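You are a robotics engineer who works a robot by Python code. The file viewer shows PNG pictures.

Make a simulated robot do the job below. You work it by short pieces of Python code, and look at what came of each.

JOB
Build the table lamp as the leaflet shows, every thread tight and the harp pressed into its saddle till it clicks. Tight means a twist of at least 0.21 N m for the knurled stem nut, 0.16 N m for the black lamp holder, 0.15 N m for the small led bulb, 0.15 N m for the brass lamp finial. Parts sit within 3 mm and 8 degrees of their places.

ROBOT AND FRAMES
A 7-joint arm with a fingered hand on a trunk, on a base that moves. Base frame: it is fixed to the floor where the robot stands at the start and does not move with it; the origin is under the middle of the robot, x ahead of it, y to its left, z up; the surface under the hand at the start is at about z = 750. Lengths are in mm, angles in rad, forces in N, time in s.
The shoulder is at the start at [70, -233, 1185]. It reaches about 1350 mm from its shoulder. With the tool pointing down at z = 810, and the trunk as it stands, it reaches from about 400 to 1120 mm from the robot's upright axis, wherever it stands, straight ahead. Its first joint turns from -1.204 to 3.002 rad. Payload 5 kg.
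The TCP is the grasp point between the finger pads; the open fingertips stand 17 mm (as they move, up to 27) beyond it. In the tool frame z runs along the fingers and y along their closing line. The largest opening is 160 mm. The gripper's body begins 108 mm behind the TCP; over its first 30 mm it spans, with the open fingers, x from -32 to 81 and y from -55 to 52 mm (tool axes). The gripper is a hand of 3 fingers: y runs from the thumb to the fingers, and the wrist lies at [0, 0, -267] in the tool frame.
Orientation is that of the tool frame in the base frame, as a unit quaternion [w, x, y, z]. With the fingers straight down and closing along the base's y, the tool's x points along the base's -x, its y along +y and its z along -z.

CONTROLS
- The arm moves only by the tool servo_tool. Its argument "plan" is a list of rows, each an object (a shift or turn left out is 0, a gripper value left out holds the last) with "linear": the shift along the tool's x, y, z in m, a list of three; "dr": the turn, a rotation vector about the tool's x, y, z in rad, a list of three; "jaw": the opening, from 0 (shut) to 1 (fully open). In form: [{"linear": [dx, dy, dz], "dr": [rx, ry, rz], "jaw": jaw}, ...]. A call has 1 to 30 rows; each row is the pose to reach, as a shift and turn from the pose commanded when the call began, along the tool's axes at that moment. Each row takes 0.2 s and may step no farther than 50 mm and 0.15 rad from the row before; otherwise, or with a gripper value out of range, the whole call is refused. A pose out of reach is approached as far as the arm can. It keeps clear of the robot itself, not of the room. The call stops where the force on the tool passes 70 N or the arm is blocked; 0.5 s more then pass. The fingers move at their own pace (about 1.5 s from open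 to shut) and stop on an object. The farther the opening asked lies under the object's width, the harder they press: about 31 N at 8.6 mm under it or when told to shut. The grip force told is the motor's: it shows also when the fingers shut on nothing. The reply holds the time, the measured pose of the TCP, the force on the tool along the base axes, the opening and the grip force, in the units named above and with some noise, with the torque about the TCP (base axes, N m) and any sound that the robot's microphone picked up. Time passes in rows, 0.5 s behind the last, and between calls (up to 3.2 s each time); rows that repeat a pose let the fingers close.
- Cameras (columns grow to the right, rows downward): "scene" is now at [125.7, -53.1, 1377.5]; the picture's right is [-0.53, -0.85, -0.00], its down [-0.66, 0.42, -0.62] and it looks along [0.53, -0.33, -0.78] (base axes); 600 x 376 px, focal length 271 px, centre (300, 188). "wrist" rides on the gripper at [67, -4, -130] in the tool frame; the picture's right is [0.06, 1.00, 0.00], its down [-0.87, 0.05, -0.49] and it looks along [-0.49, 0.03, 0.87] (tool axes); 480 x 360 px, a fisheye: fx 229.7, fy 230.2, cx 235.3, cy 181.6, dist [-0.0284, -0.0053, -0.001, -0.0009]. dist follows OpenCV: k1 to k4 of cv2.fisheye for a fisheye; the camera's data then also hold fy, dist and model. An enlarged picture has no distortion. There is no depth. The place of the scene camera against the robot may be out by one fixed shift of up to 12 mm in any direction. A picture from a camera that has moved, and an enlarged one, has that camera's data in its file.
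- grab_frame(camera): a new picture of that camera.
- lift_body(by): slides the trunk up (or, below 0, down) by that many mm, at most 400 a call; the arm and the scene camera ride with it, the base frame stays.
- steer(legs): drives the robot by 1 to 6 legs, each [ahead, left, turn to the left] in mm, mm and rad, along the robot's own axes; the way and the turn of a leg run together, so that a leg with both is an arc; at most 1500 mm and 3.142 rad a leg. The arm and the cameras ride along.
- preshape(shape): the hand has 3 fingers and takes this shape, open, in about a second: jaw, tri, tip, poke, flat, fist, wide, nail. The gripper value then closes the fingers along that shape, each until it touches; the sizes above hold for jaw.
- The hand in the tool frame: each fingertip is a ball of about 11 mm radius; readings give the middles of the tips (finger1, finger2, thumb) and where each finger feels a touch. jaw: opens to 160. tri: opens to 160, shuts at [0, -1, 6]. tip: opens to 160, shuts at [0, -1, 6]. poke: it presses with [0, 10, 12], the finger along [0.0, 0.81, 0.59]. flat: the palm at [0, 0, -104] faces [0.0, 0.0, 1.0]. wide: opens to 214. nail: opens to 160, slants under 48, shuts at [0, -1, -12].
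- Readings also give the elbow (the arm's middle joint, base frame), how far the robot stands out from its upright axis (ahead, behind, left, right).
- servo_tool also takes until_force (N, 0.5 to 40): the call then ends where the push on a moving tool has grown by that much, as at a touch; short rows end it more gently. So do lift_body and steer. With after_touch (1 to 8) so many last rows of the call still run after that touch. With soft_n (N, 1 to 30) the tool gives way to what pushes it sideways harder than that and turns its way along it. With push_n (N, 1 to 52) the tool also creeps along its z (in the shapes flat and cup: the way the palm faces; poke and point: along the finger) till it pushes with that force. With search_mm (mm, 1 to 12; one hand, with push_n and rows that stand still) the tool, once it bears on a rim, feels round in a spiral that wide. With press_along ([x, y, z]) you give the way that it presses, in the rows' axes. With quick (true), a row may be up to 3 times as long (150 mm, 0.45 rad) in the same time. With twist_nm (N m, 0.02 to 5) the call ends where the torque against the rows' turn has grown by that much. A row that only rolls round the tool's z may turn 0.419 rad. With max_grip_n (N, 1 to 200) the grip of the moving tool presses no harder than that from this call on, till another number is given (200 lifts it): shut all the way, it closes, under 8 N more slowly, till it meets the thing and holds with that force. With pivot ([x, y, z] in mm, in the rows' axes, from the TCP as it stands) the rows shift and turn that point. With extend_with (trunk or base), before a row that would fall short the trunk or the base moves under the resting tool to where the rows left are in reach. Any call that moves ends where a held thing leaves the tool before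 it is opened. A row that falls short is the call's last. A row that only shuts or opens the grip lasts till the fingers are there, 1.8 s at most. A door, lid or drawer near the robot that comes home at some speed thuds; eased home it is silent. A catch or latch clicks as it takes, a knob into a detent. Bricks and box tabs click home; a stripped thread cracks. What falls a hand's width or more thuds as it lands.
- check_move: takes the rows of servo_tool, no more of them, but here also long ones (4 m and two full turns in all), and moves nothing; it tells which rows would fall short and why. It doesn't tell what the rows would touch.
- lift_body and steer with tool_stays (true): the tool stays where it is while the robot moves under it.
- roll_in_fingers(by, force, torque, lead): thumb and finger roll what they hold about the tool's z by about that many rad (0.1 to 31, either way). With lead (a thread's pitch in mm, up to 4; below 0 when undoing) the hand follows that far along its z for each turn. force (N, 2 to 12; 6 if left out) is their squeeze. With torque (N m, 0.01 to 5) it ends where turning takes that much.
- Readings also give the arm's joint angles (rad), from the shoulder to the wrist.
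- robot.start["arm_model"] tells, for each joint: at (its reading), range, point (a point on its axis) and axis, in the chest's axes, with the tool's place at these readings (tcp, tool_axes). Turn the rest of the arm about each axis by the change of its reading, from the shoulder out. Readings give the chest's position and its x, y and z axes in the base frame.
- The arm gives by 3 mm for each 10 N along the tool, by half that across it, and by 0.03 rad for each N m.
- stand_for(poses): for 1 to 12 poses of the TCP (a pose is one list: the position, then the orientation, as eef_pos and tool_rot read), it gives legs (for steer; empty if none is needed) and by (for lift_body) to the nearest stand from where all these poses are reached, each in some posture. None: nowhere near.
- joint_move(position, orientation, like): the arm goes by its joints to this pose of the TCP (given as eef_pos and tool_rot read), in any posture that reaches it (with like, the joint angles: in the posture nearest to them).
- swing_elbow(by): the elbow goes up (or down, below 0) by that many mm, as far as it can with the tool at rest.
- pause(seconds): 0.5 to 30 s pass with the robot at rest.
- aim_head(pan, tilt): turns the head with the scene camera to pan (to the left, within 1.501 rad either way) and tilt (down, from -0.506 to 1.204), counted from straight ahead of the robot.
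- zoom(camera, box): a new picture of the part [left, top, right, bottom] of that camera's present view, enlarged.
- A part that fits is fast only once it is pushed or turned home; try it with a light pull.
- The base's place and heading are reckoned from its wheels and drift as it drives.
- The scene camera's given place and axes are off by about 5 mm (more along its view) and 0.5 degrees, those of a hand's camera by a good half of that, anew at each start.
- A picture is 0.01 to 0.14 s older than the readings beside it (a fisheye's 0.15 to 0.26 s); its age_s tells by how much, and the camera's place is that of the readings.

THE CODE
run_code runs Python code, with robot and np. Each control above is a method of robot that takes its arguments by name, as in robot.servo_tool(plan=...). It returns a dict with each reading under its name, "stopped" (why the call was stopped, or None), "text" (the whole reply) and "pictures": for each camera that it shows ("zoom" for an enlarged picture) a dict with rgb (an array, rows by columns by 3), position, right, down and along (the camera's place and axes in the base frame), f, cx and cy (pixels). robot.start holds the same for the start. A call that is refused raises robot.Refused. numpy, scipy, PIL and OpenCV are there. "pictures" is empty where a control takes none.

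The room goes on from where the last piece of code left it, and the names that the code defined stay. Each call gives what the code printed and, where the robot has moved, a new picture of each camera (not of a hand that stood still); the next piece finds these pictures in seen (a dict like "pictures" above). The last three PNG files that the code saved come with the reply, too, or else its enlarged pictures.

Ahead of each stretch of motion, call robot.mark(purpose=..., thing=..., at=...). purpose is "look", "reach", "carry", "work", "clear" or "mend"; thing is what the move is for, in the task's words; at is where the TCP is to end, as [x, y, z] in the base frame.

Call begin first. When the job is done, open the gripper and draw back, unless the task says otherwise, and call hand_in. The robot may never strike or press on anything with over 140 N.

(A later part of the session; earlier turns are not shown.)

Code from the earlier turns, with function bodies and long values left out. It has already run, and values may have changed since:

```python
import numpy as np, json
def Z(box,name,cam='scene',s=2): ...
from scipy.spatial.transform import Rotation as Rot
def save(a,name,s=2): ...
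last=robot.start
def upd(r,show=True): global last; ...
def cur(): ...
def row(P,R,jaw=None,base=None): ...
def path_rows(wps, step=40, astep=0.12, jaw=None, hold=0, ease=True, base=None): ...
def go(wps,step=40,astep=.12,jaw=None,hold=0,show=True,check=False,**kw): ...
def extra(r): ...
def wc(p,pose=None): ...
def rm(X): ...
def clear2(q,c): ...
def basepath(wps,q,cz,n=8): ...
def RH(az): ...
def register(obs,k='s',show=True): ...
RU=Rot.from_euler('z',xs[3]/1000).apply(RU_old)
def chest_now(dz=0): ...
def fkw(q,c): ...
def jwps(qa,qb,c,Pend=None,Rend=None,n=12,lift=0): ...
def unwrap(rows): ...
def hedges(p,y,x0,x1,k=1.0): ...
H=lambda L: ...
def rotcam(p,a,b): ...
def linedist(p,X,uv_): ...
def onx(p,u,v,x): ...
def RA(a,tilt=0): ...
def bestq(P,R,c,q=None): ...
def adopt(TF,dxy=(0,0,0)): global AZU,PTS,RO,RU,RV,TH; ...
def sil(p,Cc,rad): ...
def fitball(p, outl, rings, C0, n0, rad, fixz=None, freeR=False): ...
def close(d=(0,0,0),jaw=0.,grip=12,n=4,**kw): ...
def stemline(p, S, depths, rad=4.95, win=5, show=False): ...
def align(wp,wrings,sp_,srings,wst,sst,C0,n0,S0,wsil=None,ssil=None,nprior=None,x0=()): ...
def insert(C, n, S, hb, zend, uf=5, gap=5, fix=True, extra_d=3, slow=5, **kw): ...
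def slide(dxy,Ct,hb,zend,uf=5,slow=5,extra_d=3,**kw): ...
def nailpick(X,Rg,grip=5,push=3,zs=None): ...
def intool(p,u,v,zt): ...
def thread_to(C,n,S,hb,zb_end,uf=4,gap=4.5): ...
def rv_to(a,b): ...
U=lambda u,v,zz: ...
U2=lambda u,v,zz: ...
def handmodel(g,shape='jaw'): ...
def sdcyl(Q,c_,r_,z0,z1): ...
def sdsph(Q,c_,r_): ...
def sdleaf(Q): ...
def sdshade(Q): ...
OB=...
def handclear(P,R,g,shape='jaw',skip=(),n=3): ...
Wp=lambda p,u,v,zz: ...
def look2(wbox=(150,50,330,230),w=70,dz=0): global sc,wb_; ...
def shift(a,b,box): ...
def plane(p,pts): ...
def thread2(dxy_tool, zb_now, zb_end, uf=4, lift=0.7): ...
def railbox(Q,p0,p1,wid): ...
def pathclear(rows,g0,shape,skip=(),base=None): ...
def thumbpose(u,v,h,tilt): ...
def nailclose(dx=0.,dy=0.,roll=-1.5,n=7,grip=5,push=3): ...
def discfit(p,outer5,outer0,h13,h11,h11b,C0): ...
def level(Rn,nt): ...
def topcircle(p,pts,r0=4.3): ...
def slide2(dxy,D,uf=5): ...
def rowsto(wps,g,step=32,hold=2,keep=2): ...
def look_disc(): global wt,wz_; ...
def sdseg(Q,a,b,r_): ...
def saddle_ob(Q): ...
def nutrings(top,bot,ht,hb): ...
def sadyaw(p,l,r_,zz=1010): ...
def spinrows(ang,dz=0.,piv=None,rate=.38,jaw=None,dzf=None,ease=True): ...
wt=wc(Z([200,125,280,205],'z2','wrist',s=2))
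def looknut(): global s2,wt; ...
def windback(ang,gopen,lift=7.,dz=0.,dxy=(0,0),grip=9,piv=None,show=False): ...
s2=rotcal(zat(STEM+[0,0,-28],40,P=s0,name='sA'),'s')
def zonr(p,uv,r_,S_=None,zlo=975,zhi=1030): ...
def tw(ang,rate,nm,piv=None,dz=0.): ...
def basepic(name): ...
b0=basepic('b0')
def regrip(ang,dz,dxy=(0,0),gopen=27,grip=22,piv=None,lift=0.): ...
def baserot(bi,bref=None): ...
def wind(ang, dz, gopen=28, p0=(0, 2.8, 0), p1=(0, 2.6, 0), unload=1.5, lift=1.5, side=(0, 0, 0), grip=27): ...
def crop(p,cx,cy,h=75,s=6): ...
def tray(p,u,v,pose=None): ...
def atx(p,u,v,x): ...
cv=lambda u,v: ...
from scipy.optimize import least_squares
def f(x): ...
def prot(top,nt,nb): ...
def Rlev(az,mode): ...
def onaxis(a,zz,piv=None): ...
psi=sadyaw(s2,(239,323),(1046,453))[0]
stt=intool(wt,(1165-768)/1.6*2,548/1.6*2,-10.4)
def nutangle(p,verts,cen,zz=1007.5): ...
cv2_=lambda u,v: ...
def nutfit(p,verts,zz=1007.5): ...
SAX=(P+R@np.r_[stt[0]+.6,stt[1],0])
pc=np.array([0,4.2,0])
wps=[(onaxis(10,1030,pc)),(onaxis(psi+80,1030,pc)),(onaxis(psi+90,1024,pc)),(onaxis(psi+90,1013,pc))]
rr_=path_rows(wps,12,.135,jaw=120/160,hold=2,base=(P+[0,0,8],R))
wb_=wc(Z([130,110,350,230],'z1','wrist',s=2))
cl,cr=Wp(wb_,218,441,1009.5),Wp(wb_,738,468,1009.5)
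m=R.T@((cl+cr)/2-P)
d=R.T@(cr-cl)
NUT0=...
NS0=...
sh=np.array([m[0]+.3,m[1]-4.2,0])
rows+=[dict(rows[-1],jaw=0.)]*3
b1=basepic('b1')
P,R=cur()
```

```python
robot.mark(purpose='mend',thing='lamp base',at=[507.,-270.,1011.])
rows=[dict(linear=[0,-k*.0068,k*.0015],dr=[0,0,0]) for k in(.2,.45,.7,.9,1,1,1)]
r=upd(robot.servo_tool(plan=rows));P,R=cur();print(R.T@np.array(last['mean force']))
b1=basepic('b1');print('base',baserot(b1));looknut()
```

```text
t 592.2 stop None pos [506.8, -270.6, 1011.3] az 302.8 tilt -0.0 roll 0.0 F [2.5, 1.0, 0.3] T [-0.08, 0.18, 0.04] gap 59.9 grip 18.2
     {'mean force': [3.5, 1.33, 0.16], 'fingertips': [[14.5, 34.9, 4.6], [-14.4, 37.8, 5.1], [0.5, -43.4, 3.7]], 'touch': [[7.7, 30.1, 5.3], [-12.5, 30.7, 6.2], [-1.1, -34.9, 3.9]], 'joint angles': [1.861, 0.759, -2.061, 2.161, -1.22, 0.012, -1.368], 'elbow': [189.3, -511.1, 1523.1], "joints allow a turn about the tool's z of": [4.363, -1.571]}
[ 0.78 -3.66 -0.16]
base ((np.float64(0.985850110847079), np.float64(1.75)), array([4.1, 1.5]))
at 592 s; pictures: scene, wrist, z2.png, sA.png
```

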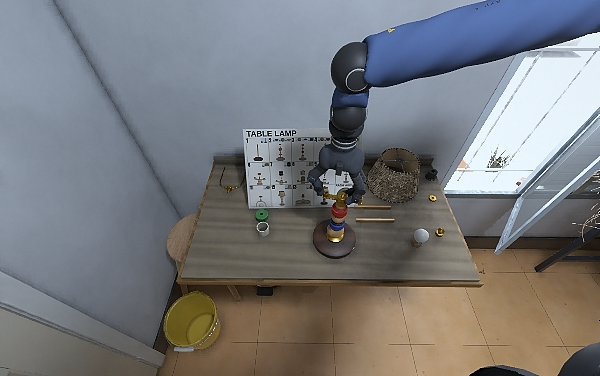

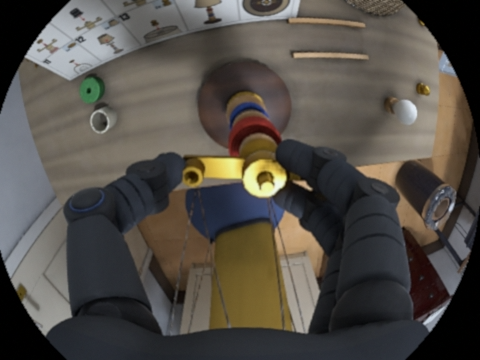

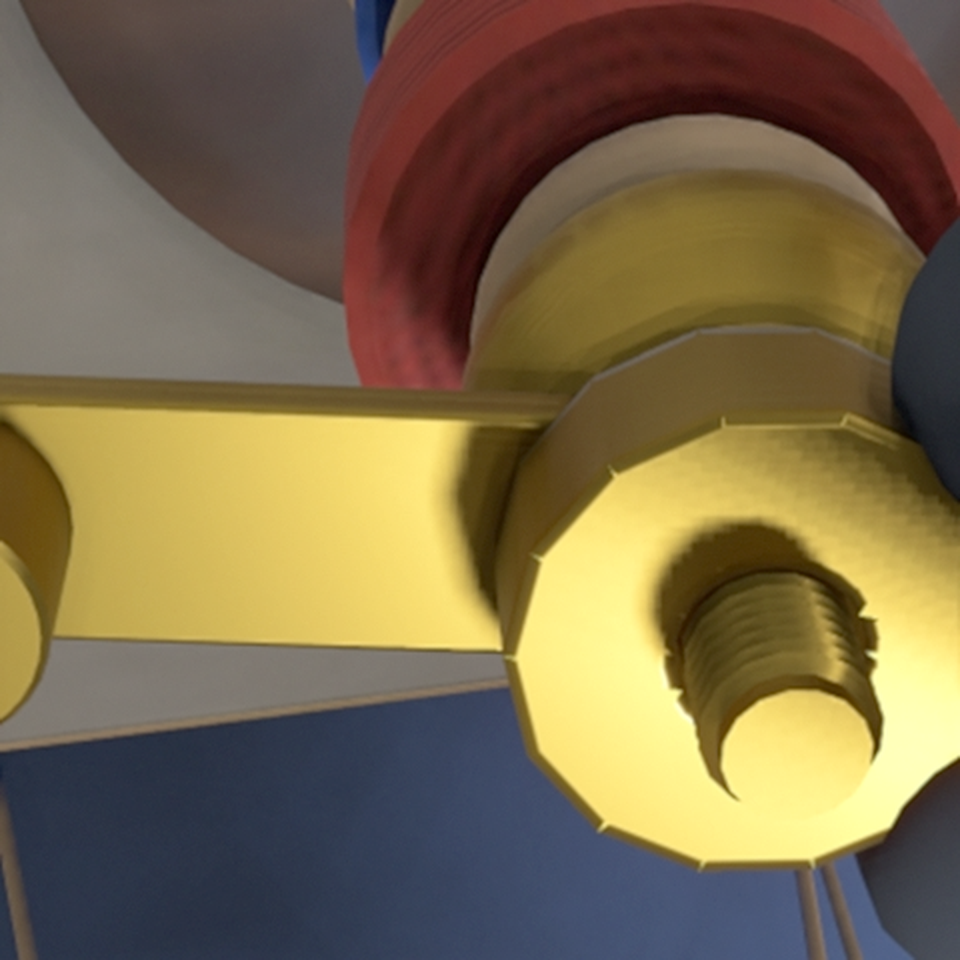

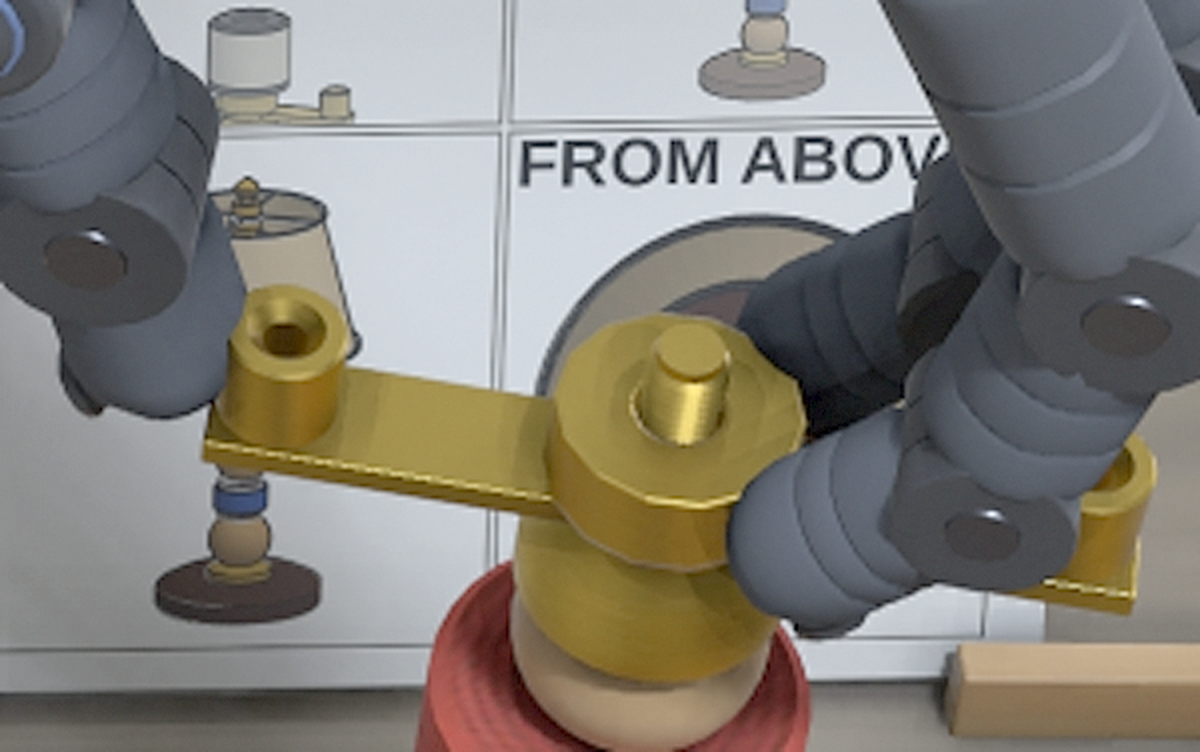

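```python
rows=[dict(linear=[0,-.0015,.0003],dr=[0,0,0]),dict(linear=[0,-.0028,.0005],dr=[0,0,0]),dict(linear=[0,-.0028,.0005],dr=[0,0,0],jaw=68/160)]
rows+=[dict(linear=[0,-.0028,-k],dr=[0,0,0],jaw=68/160) for k in(.008,.02,.026)]
r=upd(robot.servo_tool(plan=rows),False)
SAX2=SAX+RU*2.6
robot.mark(purpose='mend',thing='saddle',at=[float(SAX2[0]),float(SAX2[1]),1012.])
SAX=SAX2;pc=np.array([7.5,-.65,0])
go([onaxis(55,1036,pc),onaxis(38,1032,pc)],step=12,astep=.135,jaw=72/160,hold=2)
looknut();wb_=wc(Z([130,90,350,240],'z1','wrist',s=2))
b1=basepic('b1');print('base',baserot(b1))
```

```text
t 596.3 stop None pos [494.1, -271.6, 1031.4] az 264.2 tilt 0.0 roll -0.2 F [-0.2, -0.1, 0.4] T [0.01, 0.0, -0.01] gap 71.0 grip 0.0
     {'mean force': [0.52, -0.14, -0.18], 'fingertips': [[15.4, 45.6, 5.3], [-15.0, 46.0, 5.4], [0.4, -47.7, 5.0]], 'joint angles': [1.871, 0.792, -2.023, 2.192, -1.26, 0.03, -0.691], 'elbow': [170.4, -515.9, 1524.5], "joints allow a turn about the tool's z of": [3.665, -2.269]}
base ((np.float64(0.9864387486882966), np.float64(2.25)), array([3.4, 1.7]))
at 596 s; pictures: scene, wrist, z2.png, sA.png, z1.png
```

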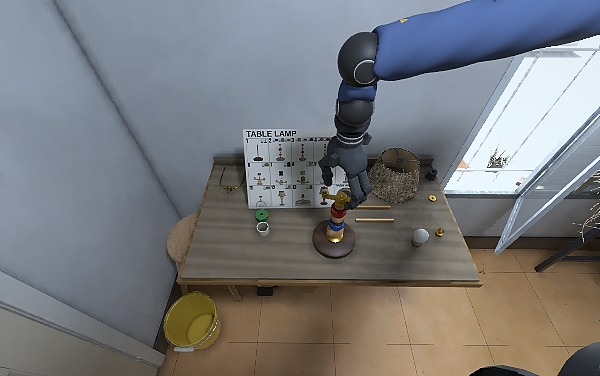

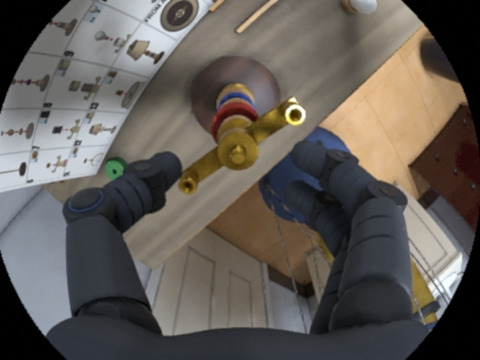

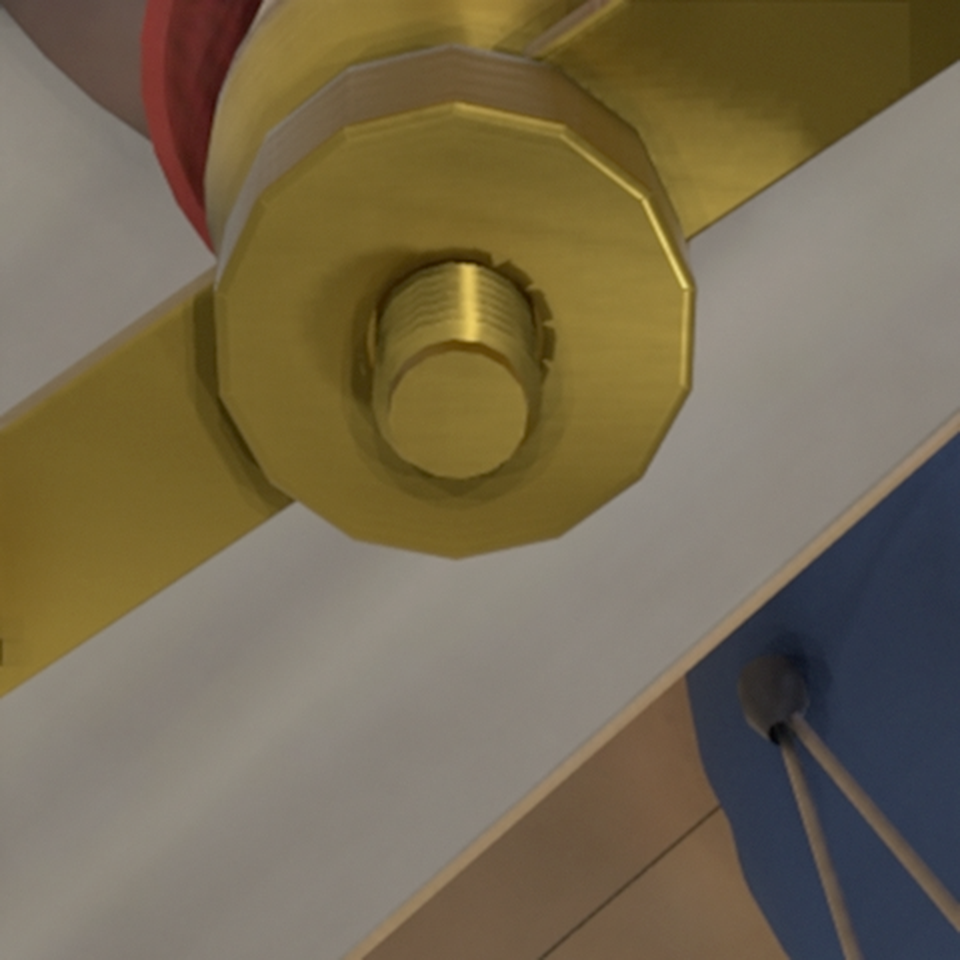

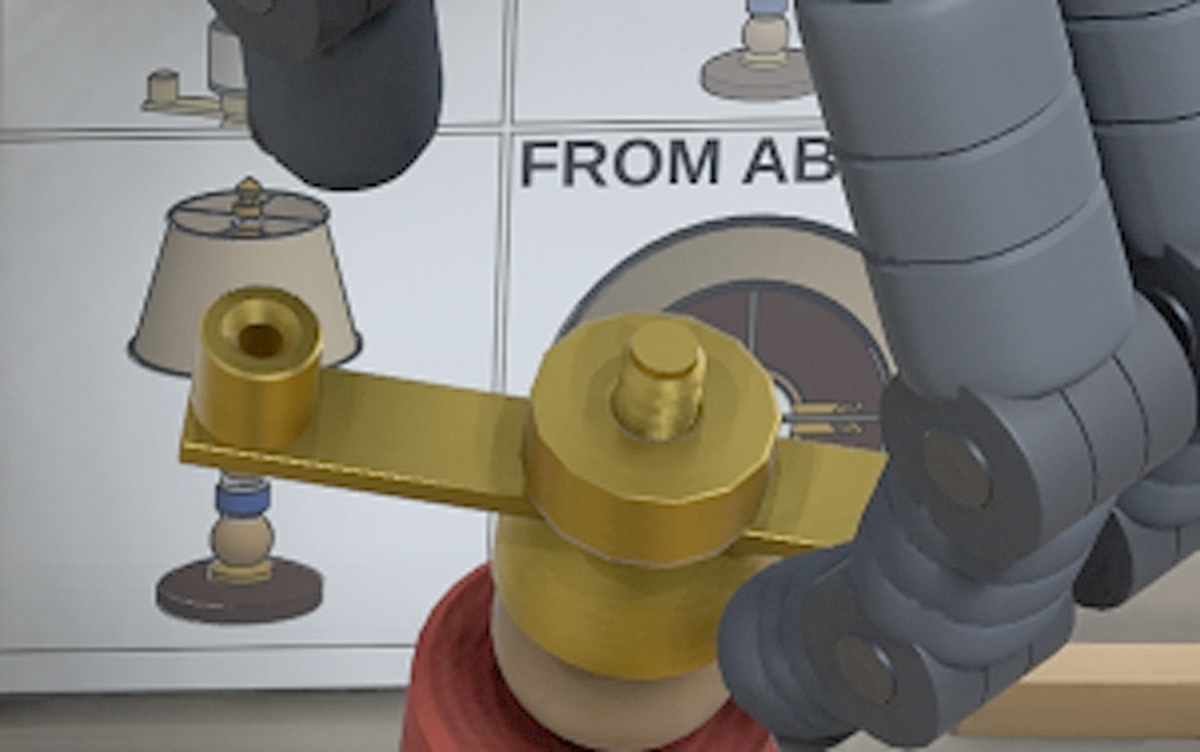

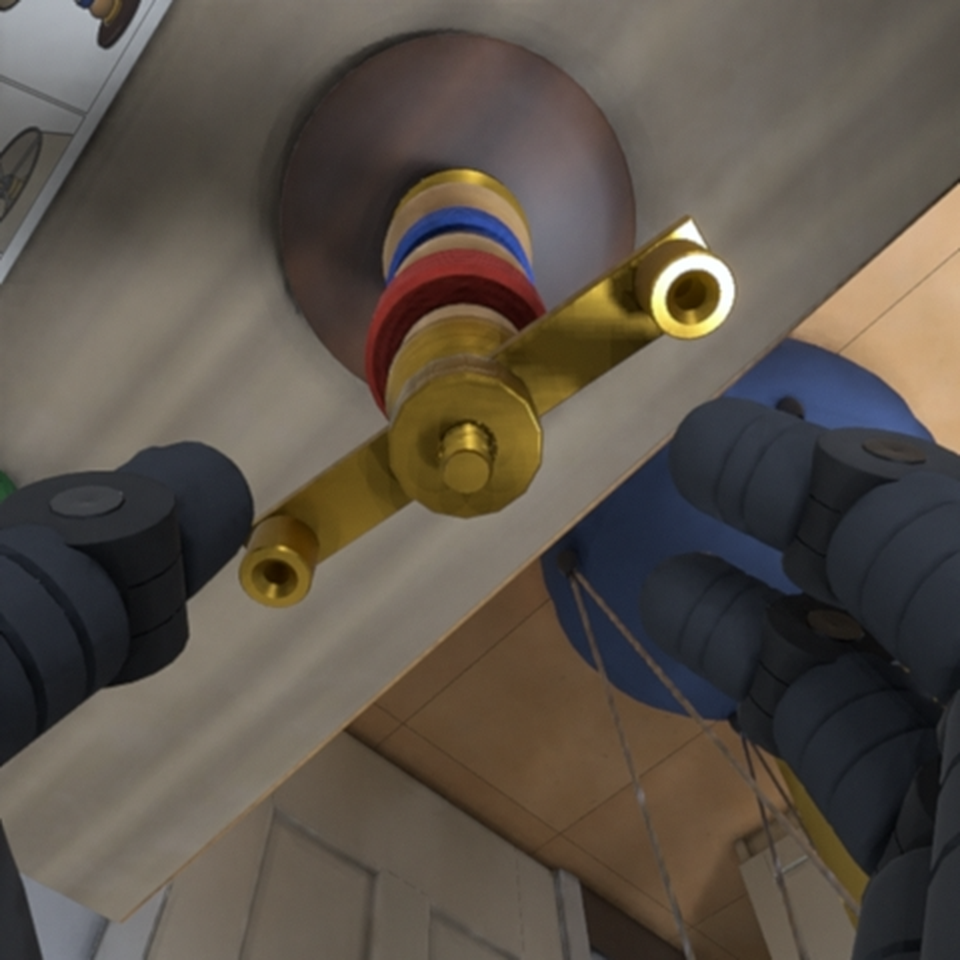

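```python
P,R=cur()
cl,cr=[R.T@(Wp(wb_,*v,1009.5)-P) for v in((276,574),(692,293))];m=(cl+cr)/2;print(cl,cr,m,np.linalg.norm(cl-cr))
NUT1=nutfit(wt,[(341,127),(455,101),(568,123),(650,190),(696,289),(692,390),(643,478),(560,539),(457,560),(354,539),(218,390),(215,292),(259,197)]);print(NUT1)
th_=np.array([0.2,-47.7]);f1=np.array([15.2,45.7]);rad=7.35
def gaps(x):
    # x: shift, turn (counter-clockwise in the room = negative about tool z)
    Rz=Rot.from_euler('z',-x[2]).as_matrix()[:2,:2];c_=np.array([7.7,-1.0])
    T_=lambda q:Rz@(q-c_)+c_+x[:2]
    return [np.linalg.norm(T_(th_)-cl[:2])-rad-11.5,np.linalg.norm(T_(f1)-cr[:2])-rad-10.3,(T_(c_)-m[:2])@(cr-cl)[:2]/97]
sol=least_squares(gaps,[0,0,.1]).x;print(sol,gaps(np.r_[sol[:2],0]))
sh=np.r_[sol[:2],0];pv=np.array([7.7,-1,0])
rows=[]
for k,dz in((0,6),(.2,14),(.5,19),(.8,19.6)):
    th=-sol[2]*k*.8;l=sh+pv-Rot.from_euler('z',th).apply(pv)+[0,0,dz];rows.append(dict(linear=[float(v)/1000 for v in l],dr=[0,0,float(th)]))
r=upd(robot.servo_tool(plan=rows,until_force=4))
if not r['stopped']:
    r=tw(-(sol[2]*.36+np.radians(15)),.04,0.55,piv=pv)
print(last.get('touch'),last['fingertips'])
b1=basepic('b1');print('base',baserot(b1));looknut()
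```

```text
[-22.73 -35.92  22.  ] [38.83 38.62 21.79] [ 8.05  1.35 21.9 ] 96.67717697471934
(-9.5, array([494. , 185.9,  15.2]))
[0.83 1.96 0.15] [np.float64(6.855624372715575), np.float64(6.8751508503819885), np.float64(3.0138362315206036e-16)]
t 597.8 stop None pos [490.1, -272.6, 1012.2] az 269.5 tilt -0.1 roll -0.1 F [-0.2, 0.1, -0.1] T [-0.01, -0.01, 0.0] gap 71.0 grip 0.2
     {'fingertips': [[15.4, 45.6, 5.3], [-15.0, 46.0, 5.4], [0.4, -47.7, 5.0]], 'joint angles': [1.845, 0.794, -2.037, 2.192, -1.248, -0.005, -0.787], 'elbow': [173.7, -517.6, 1515.3], "joints allow a turn about the tool's z of": [3.84, -2.269]}
t 600.2 a 60.8 pos [489.1, -272.6, 1012.5] T [0.04, -0.01, -0.21] F [-1.0, 0.5, 0.9] grip 0.1 gap 72.5 None
[[22.3, 44.7, 5.7], None, [-9.7, -44.6, 3.8]] [[14.7, 47.0, 7.3], [-15.0, 46.0, 5.4], [0.4, -48.9, 4.9]]
base ((np.float64(0.9858369155874769), np.float64(2.25)), array([3.5, 1.6]))
at 600 s; pictures: scene, wrist, z2.png, sA.png
```

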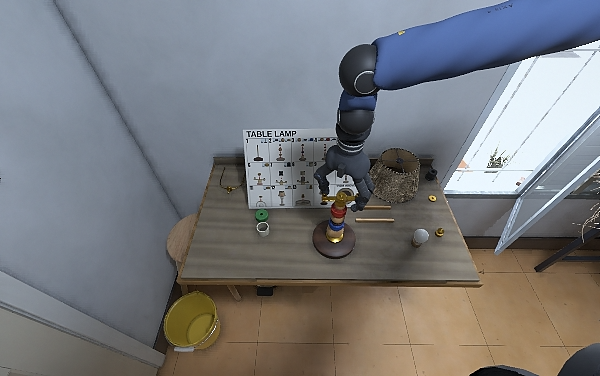

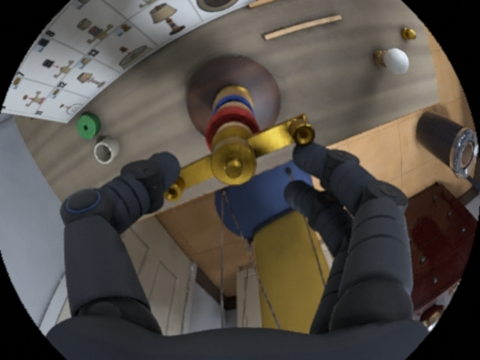

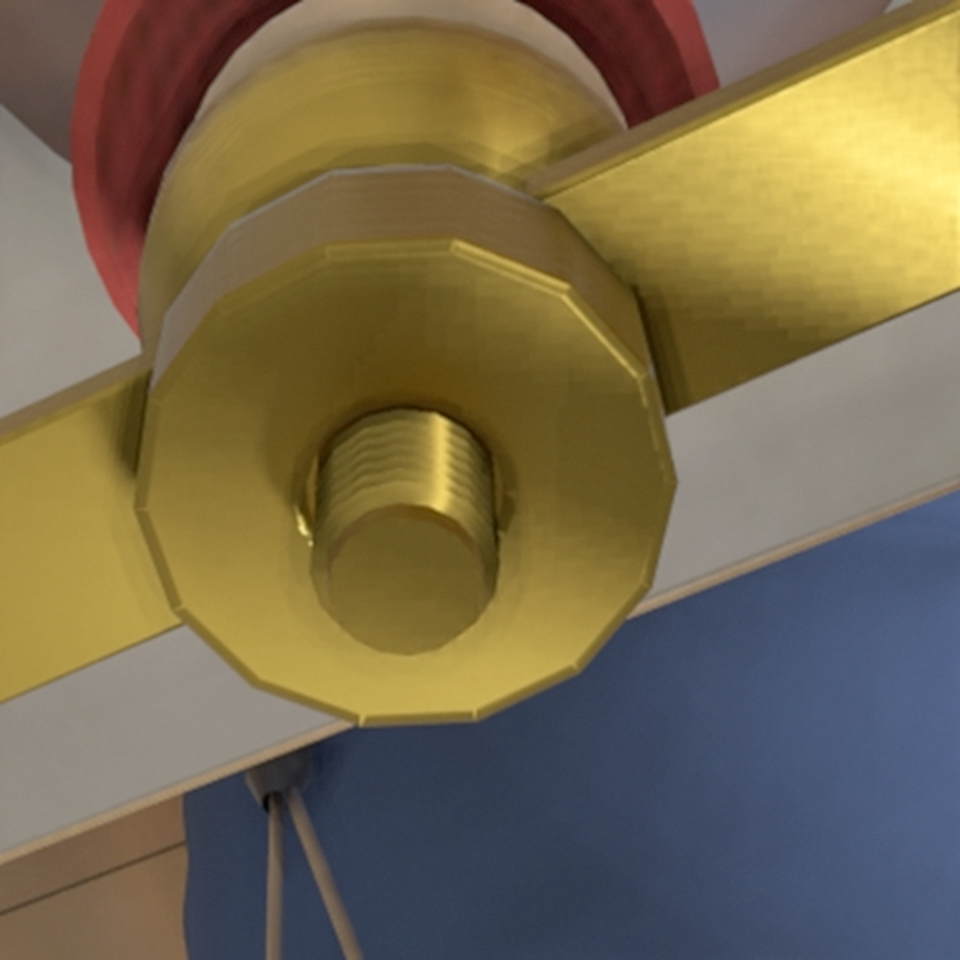

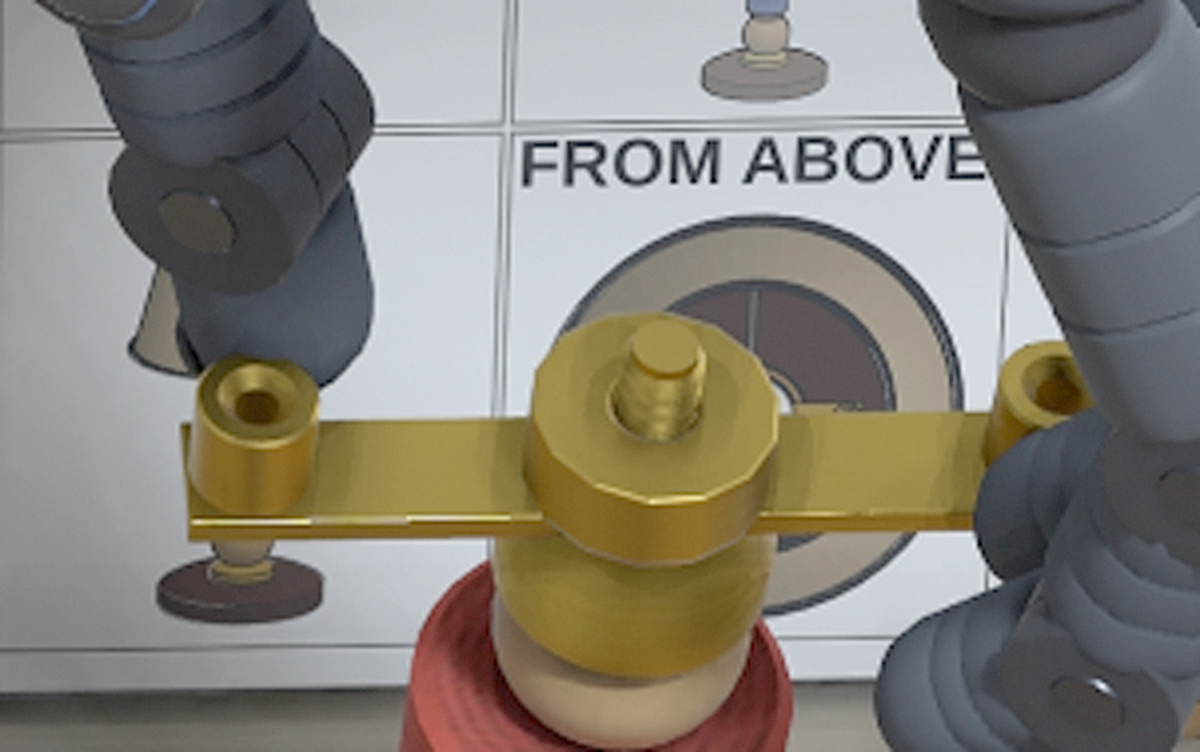

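```python
NUT2=nutfit(wt,[(328,243),(456,239),(570,284),(648,373),(677,483),(652,591),(580,671),(476,721),(360,725),(252,686),(173,610),(136,510),(155,395),(223,298)]);print(NUT1,NUT2)
print(sadyaw(s2,(256,400),(1064,384)))
P,R=cur();stt=R.T@(Wp(wt,407,585,1019.0)-P);print(stt,Wp(wt,407,585,1019.0),R.T@(Wp(wt,406,490,1007.5)-P))
```

```text
(-9.5, array([494. , 185.9,  15.2])) (2.8, array([493.2, 185. ,  15.3]))
(np.float64(0.4), array([ 496.4,  186.5, 1010. ]), np.float64(96.9))
[ 5.12 -1.39 -6.51] [ 491.95 -277.1  1019.  ] [ 5.14 -1.48  4.99]
at 600 s; pictures: none, as the robot has not moved
```

```python
robot.mark(purpose='work',thing='knurled stem nut',at=[494.,-278.,1011.])
P,R=cur();SAX=P+R@np.r_[stt[0]+.7,stt[1],0];SAX[2]=0
pc=np.array([0,2.6,0])
rows=[row(*onaxis(54,1012.5,np.array([5.5,-1.2,0])),jaw=66/160),row(*onaxis(46,1012.5,np.array([4,-.5,0])),jaw=52/160),row(*onaxis(38,1012.5,np.array([2.5,.5,0])),jaw=52/160),row(*onaxis(30,1012.5,np.array([1,1.5,0])),jaw=44/160),row(*onaxis(22,1012.5,pc),jaw=36/160),row(*onaxis(14,1012,pc),jaw=30/160),row(*onaxis(10,1011,pc),jaw=30/160),row(*onaxis(10,1011,pc),jaw=30/160)]
r=upd(robot.servo_tool(plan=rows,until_force=5))
looknut()
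```

```text
t 601.2 stop stopped in row 3: the held thing left the tool; the commanded pose is now the measured one pos [490.1, -273.2, 1013.4] az 277.1 tilt 0.1 roll -0.1 F [-0.4, 0.6, 0.1] T [-0.04, 0.01, -0.02] gap 50.7 grip 0.1
     {'fingertips': [[15.4, 36.6, 7.2], [-15.3, 36.6, 6.8], [-0.3, -38.9, 5.2]], 'joint angles': [1.859, 0.792, -2.047, 2.189, -1.241, 0.005, -0.922], 'elbow': [171.7, -513.0, 1515.7], "joints allow a turn about the tool's z of": [3.84, -2.094], 'stopped in row 3': 'the held thing left the tool; the commanded pose is now the measured one'}
at 601 s; pictures: scene, wrist, z2.png, sA.png
```

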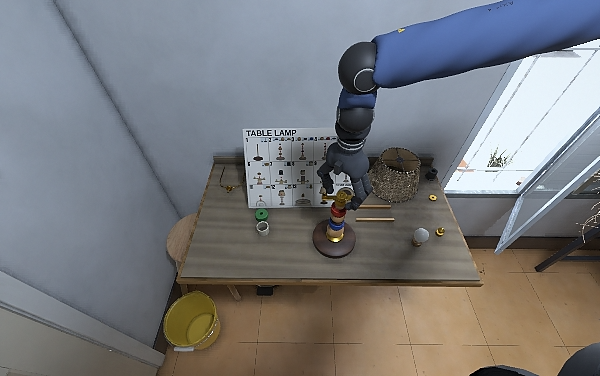

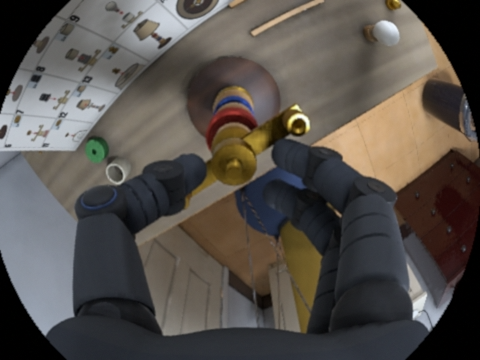

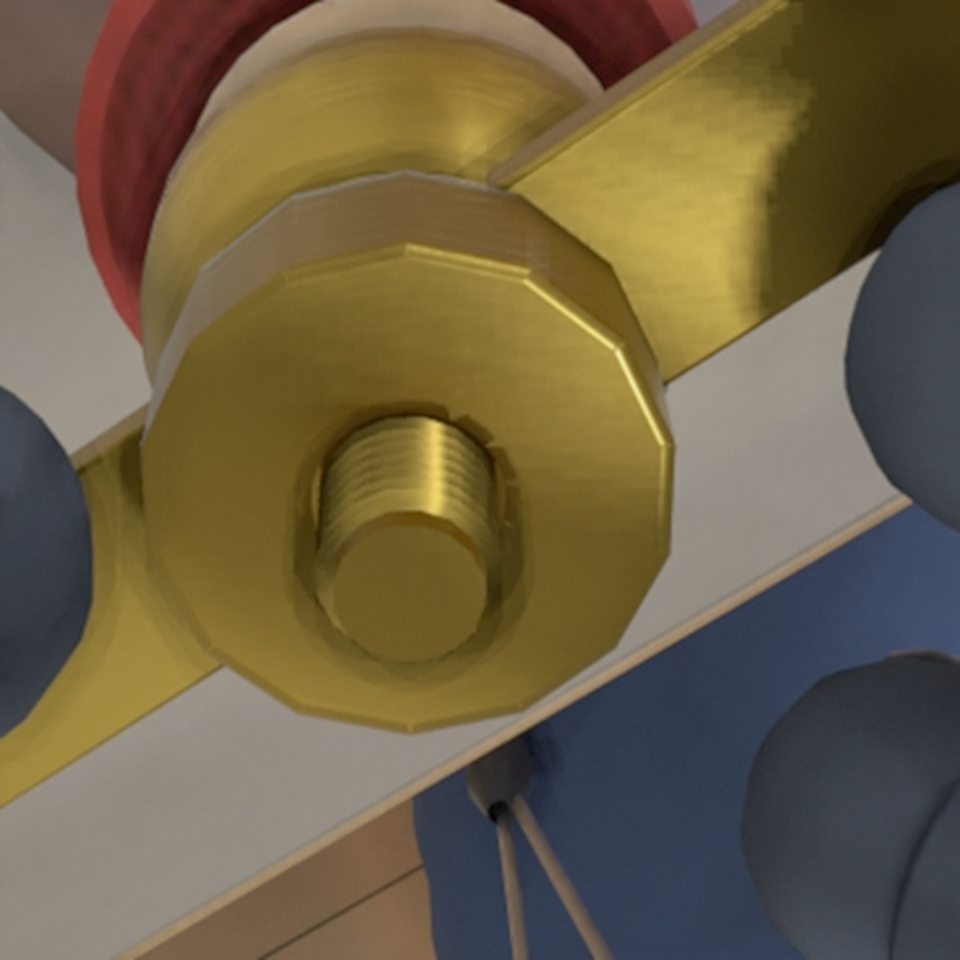

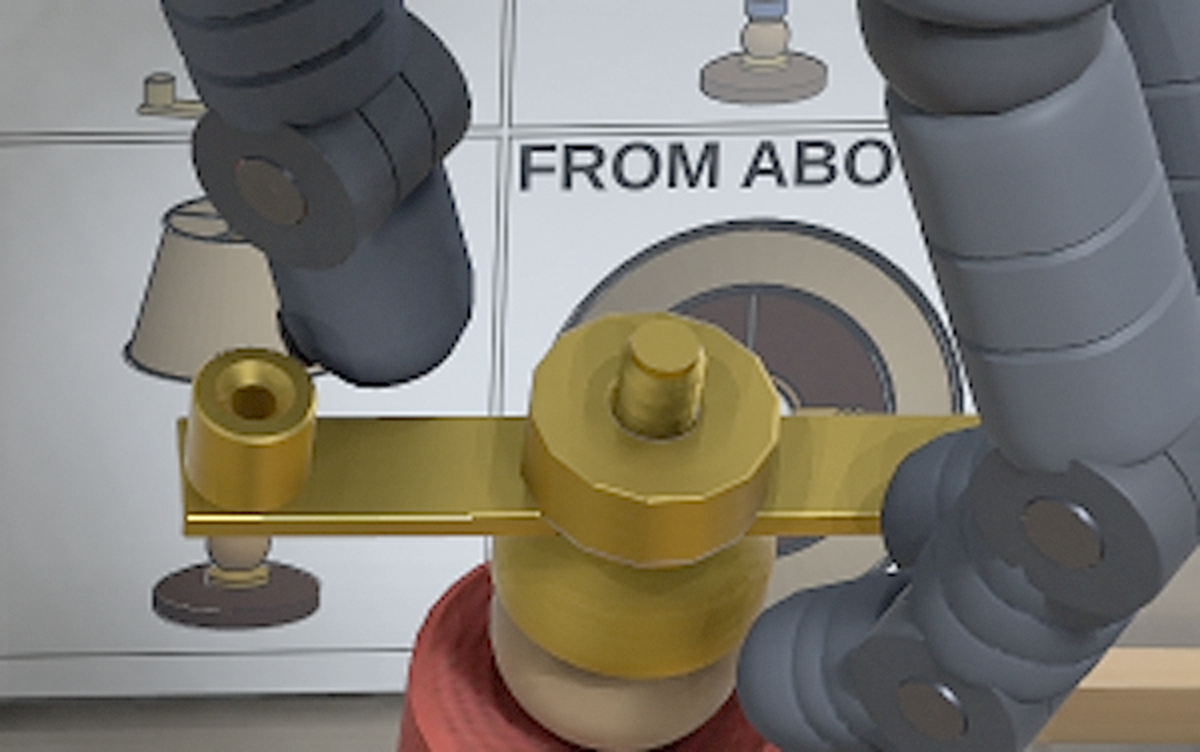

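```python
import inspect
print(OB)
STEM=np.array([492.15,-277.75,1019.])
looknut()
```

```text
{'bulb': <function <lambda> at 0x7f5a2a6a99e0>, 'railF': <function <lambda> at 0x7f5a2a21b100>, 'railB': <function <lambda> at 0x7f5a2a21b1a0>, 'finial': <function <lambda> at 0x7f5a2a6aa520>, 'washer': <function <lambda> at 0x7f5a2a6a87c0>, 'holder': <function <lambda> at 0x7f5a2a6aa340>, 'shade': <function sdshade at 0x7f5a2a6a9620>, 'leaflet': <function sdleaf at 0x7f5a2a6a9b20>, 'green': <function <lambda> at 0x7f5a2a6a8860>, 'sleeve': <function <lambda> at 0x7f5a2a6aa5c0>, 'lamp': <function <lambda> at 0x7f5a2a21b240>, 'back': <function <lambda> at 0x7f5a2a6aa660>, 'wall': <function <lambda> at 0x7f5a2a6a8c20>, 'harp': <function <lambda> at 0x7f5a2a291c60>, 'saddle': <function saddle_ob at 0x7f5a2a5f14e0>}
at 601 s; pictures: z2.png, sA.png
```

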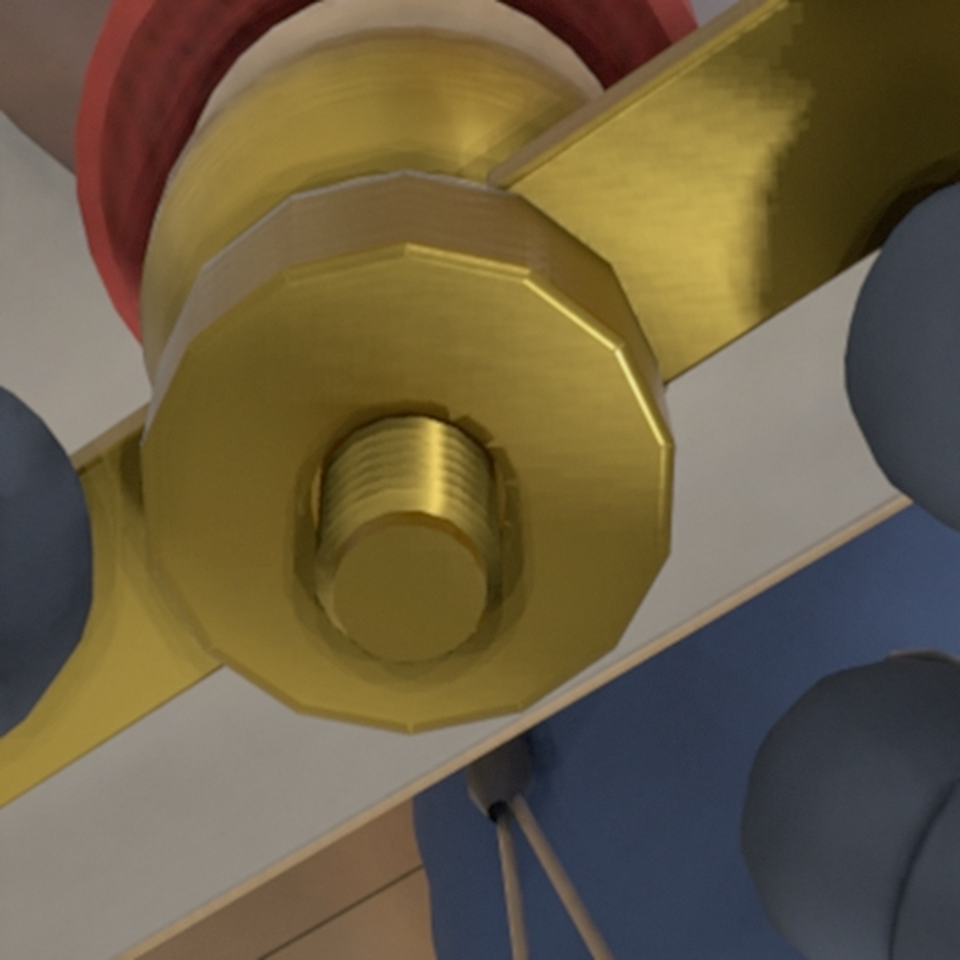

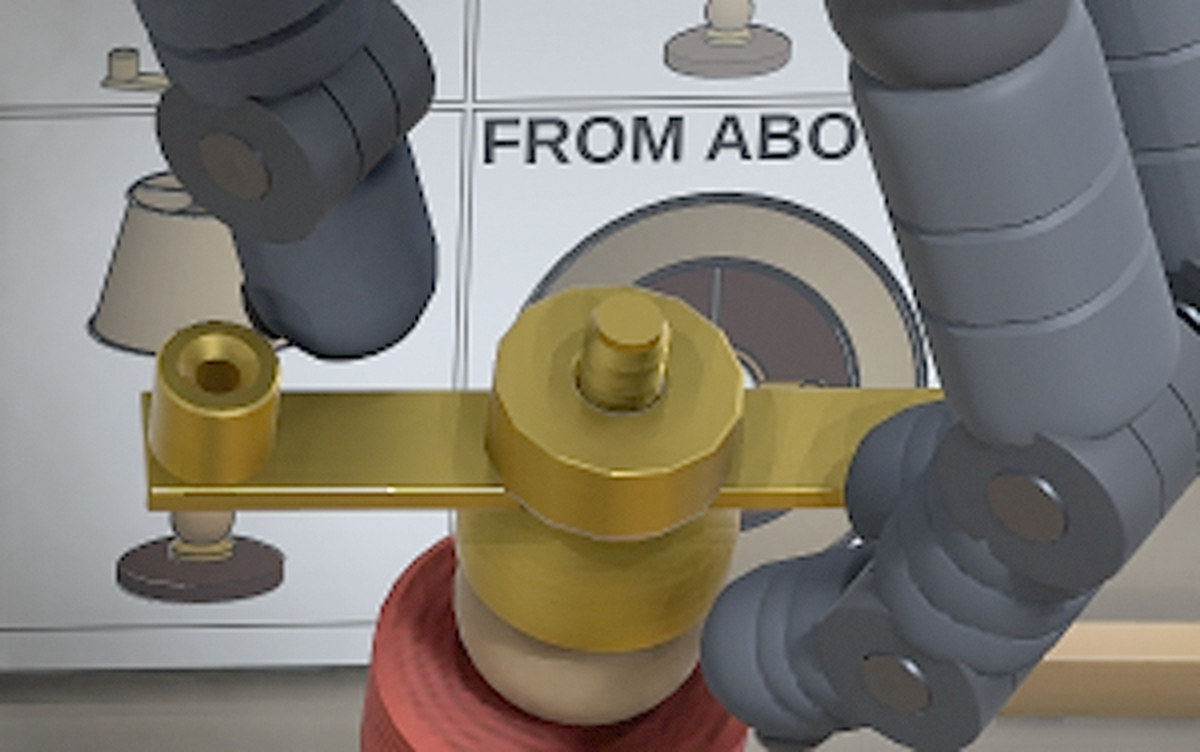

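```python
robot.mark(purpose='reach',thing='knurled stem nut',at=[492,-276,1011])
pv=np.array([0,2.6,0])
wps=[onaxis(35,1012.5,pv),onaxis(10,1011,pv)]
rows=path_rows(wps,30,.12,jaw=31/160,hold=2)
rows[0]['jaw']=45/160;rows[1]['jaw']=40/160;rows[2]['jaw']=35/160
r=upd(robot.servo_tool(plan=rows));extra(r)
looknut()
```

```text
t 603.7 stop stopped in row 10: the held thing left the tool; the commanded pose is now the measured one pos [495.0, -280.9, 1010.1] az 236.5 tilt -0.5 roll -0.4 F [0.3, -0.3, -0.5] T [-0.01, 0.04, 0.0] gap 30.1 grip 0.0
     {'mean force': [-0.29, -0.83, 0.22], 'fingertips': [[14.7, 26.3, 7.0], [-15.0, 26.2, 6.5], [0.4, -27.2, 5.4]], 'joint angles': [1.822, 0.799, -2.007, 2.171, -1.274, -0.009, -0.229], 'elbow': [172.6, -517.9, 1503.0], "joints allow a turn about the tool's z of": [3.142, -2.793], 'stopped in row 10': 'the held thing left the tool; the commanded pose is now the measured one'}
['mean force: [-0.29, -0.83, 0.22]', "joints allow a turn about the tool's z of: [3.142, -2.793]", 'stopped in row 10: the held thing left the tool; the commanded pose is now the measured one']
at 604 s; pictures: scene, wrist, z2.png, sA.png
```

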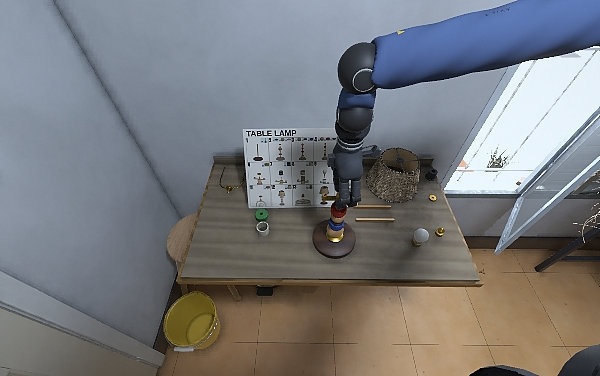

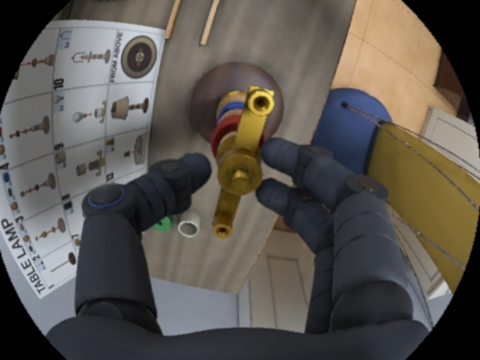

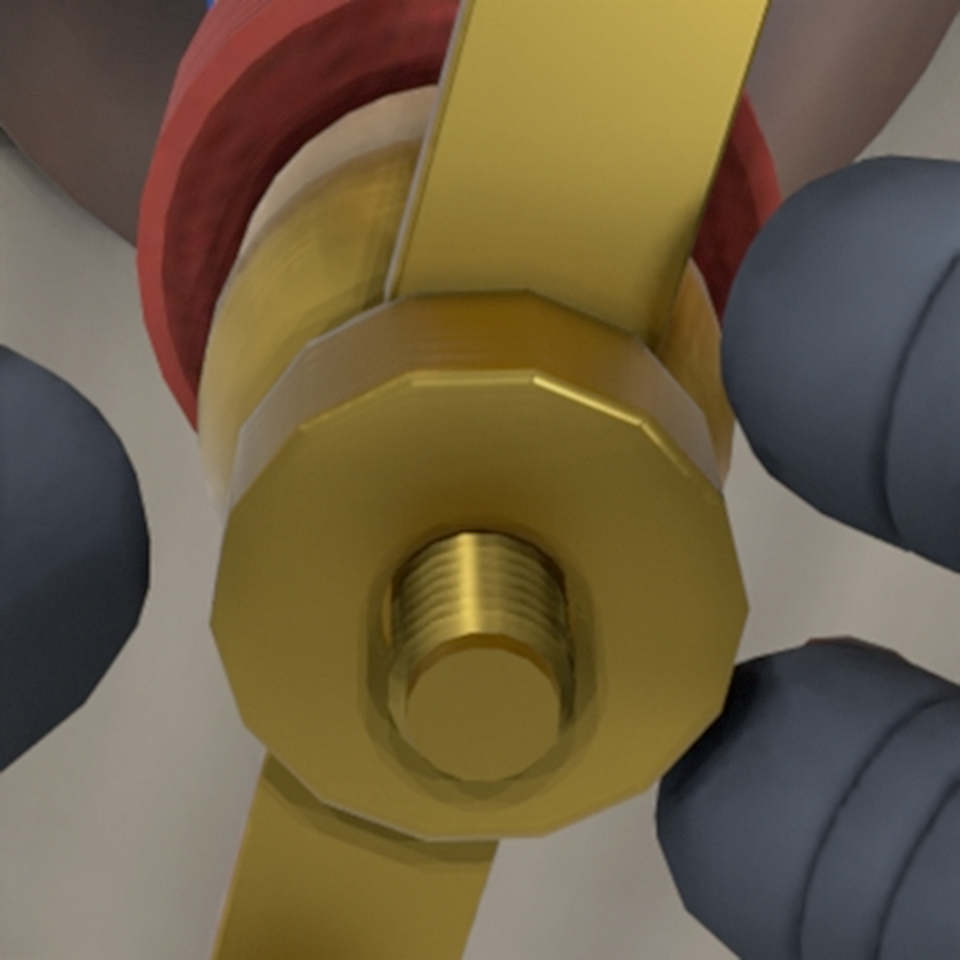

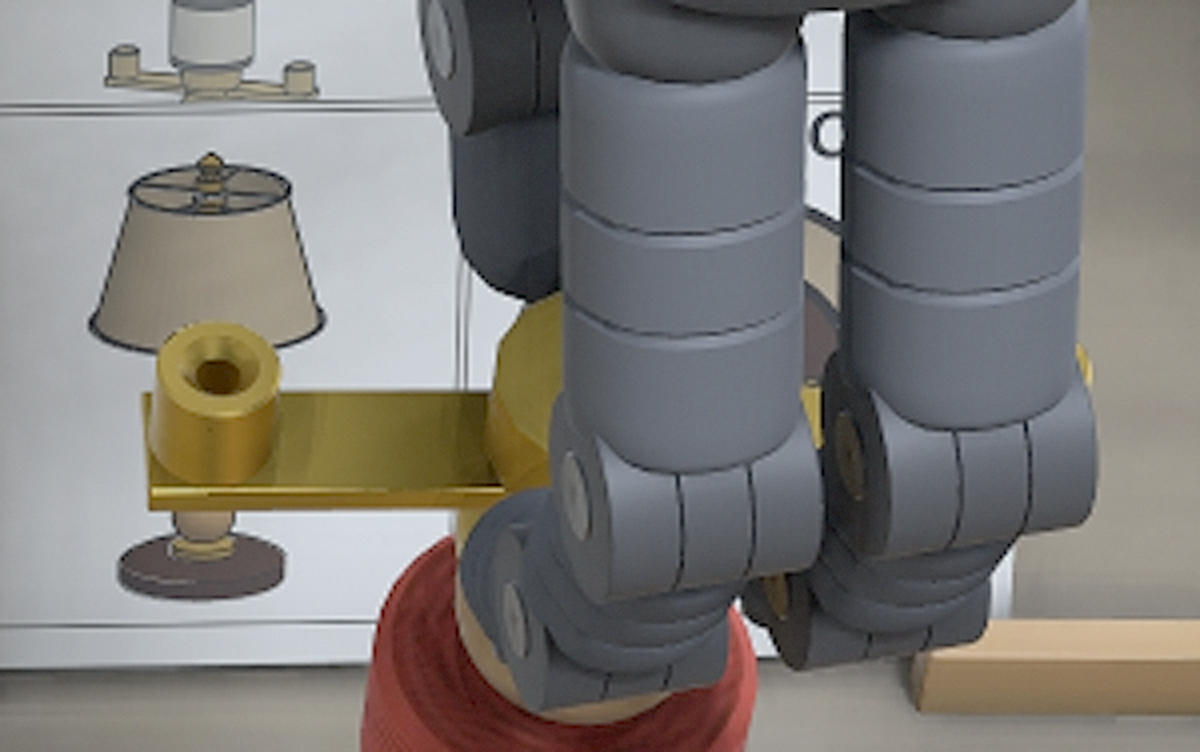

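```python
robot.mark(purpose='work',thing='knurled stem nut',at=[495,-281,1010])
r=close(grip=31,n=4);extra(r)
T0=np.array(last['wrist_torque'])
r=tw(.385,.035,.42,piv=(0,2.6,0));extra(r)
looknut()
```

```text
t 605.8 stop None pos [494.8, -280.2, 1009.8] az 236.5 tilt -0.6 roll -0.1 F [4.9, 0.6, 0.6] T [0.05, 0.02, 0.07] gap 19.0 grip 31.1
     {'mean force': [0.81, 0.1, 0.25], 'fingertips': [[14.7, 19.1, 4.8], [-15.3, 19.1, 6.2], [0.3, -18.8, 4.3]], 'touch': [[10.8, 13.7, 7.3], [-10.6, 13.1, 5.6], [0.9, -11.3, 4.2]], 'joint angles': [1.822, 0.799, -2.007, 2.171, -1.274, -0.007, -0.23], 'elbow': [172.6, -517.9, 1503.0], "joints allow a turn about the tool's z of": [3.142, -2.793]}
['mean force: [0.81, 0.1, 0.25]', 'touch: [[10.8, 13.7, 7.3], [-10.6, 13.1, 5.6], [0.9, -11.3, 4.2]]', "joints allow a turn about the tool's z of: [3.142, -2.793]"]
t 608.4 a -6.9 pos [492.6, -281.3, 1010.5] T [0.08, 0.01, 0.34] F [-1.0, 0.2, 0.2] grip 31.5 gap 18.9 stopped in row 10: the torque grew by the amount asked; the commanded pose is now the measured one
['touch: [[9.1, 13.9, 5.6], [-11.2, 13.1, 5.8], [1.6, -11.0, 3.9]]', "joints allow a turn about the tool's z of: [2.967, -2.967]", 'stopped in row 10: the torque grew by the amount asked; the commanded pose is now the measured one']
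at 608 s; pictures: scene, wrist, z2.png, sA.png
```

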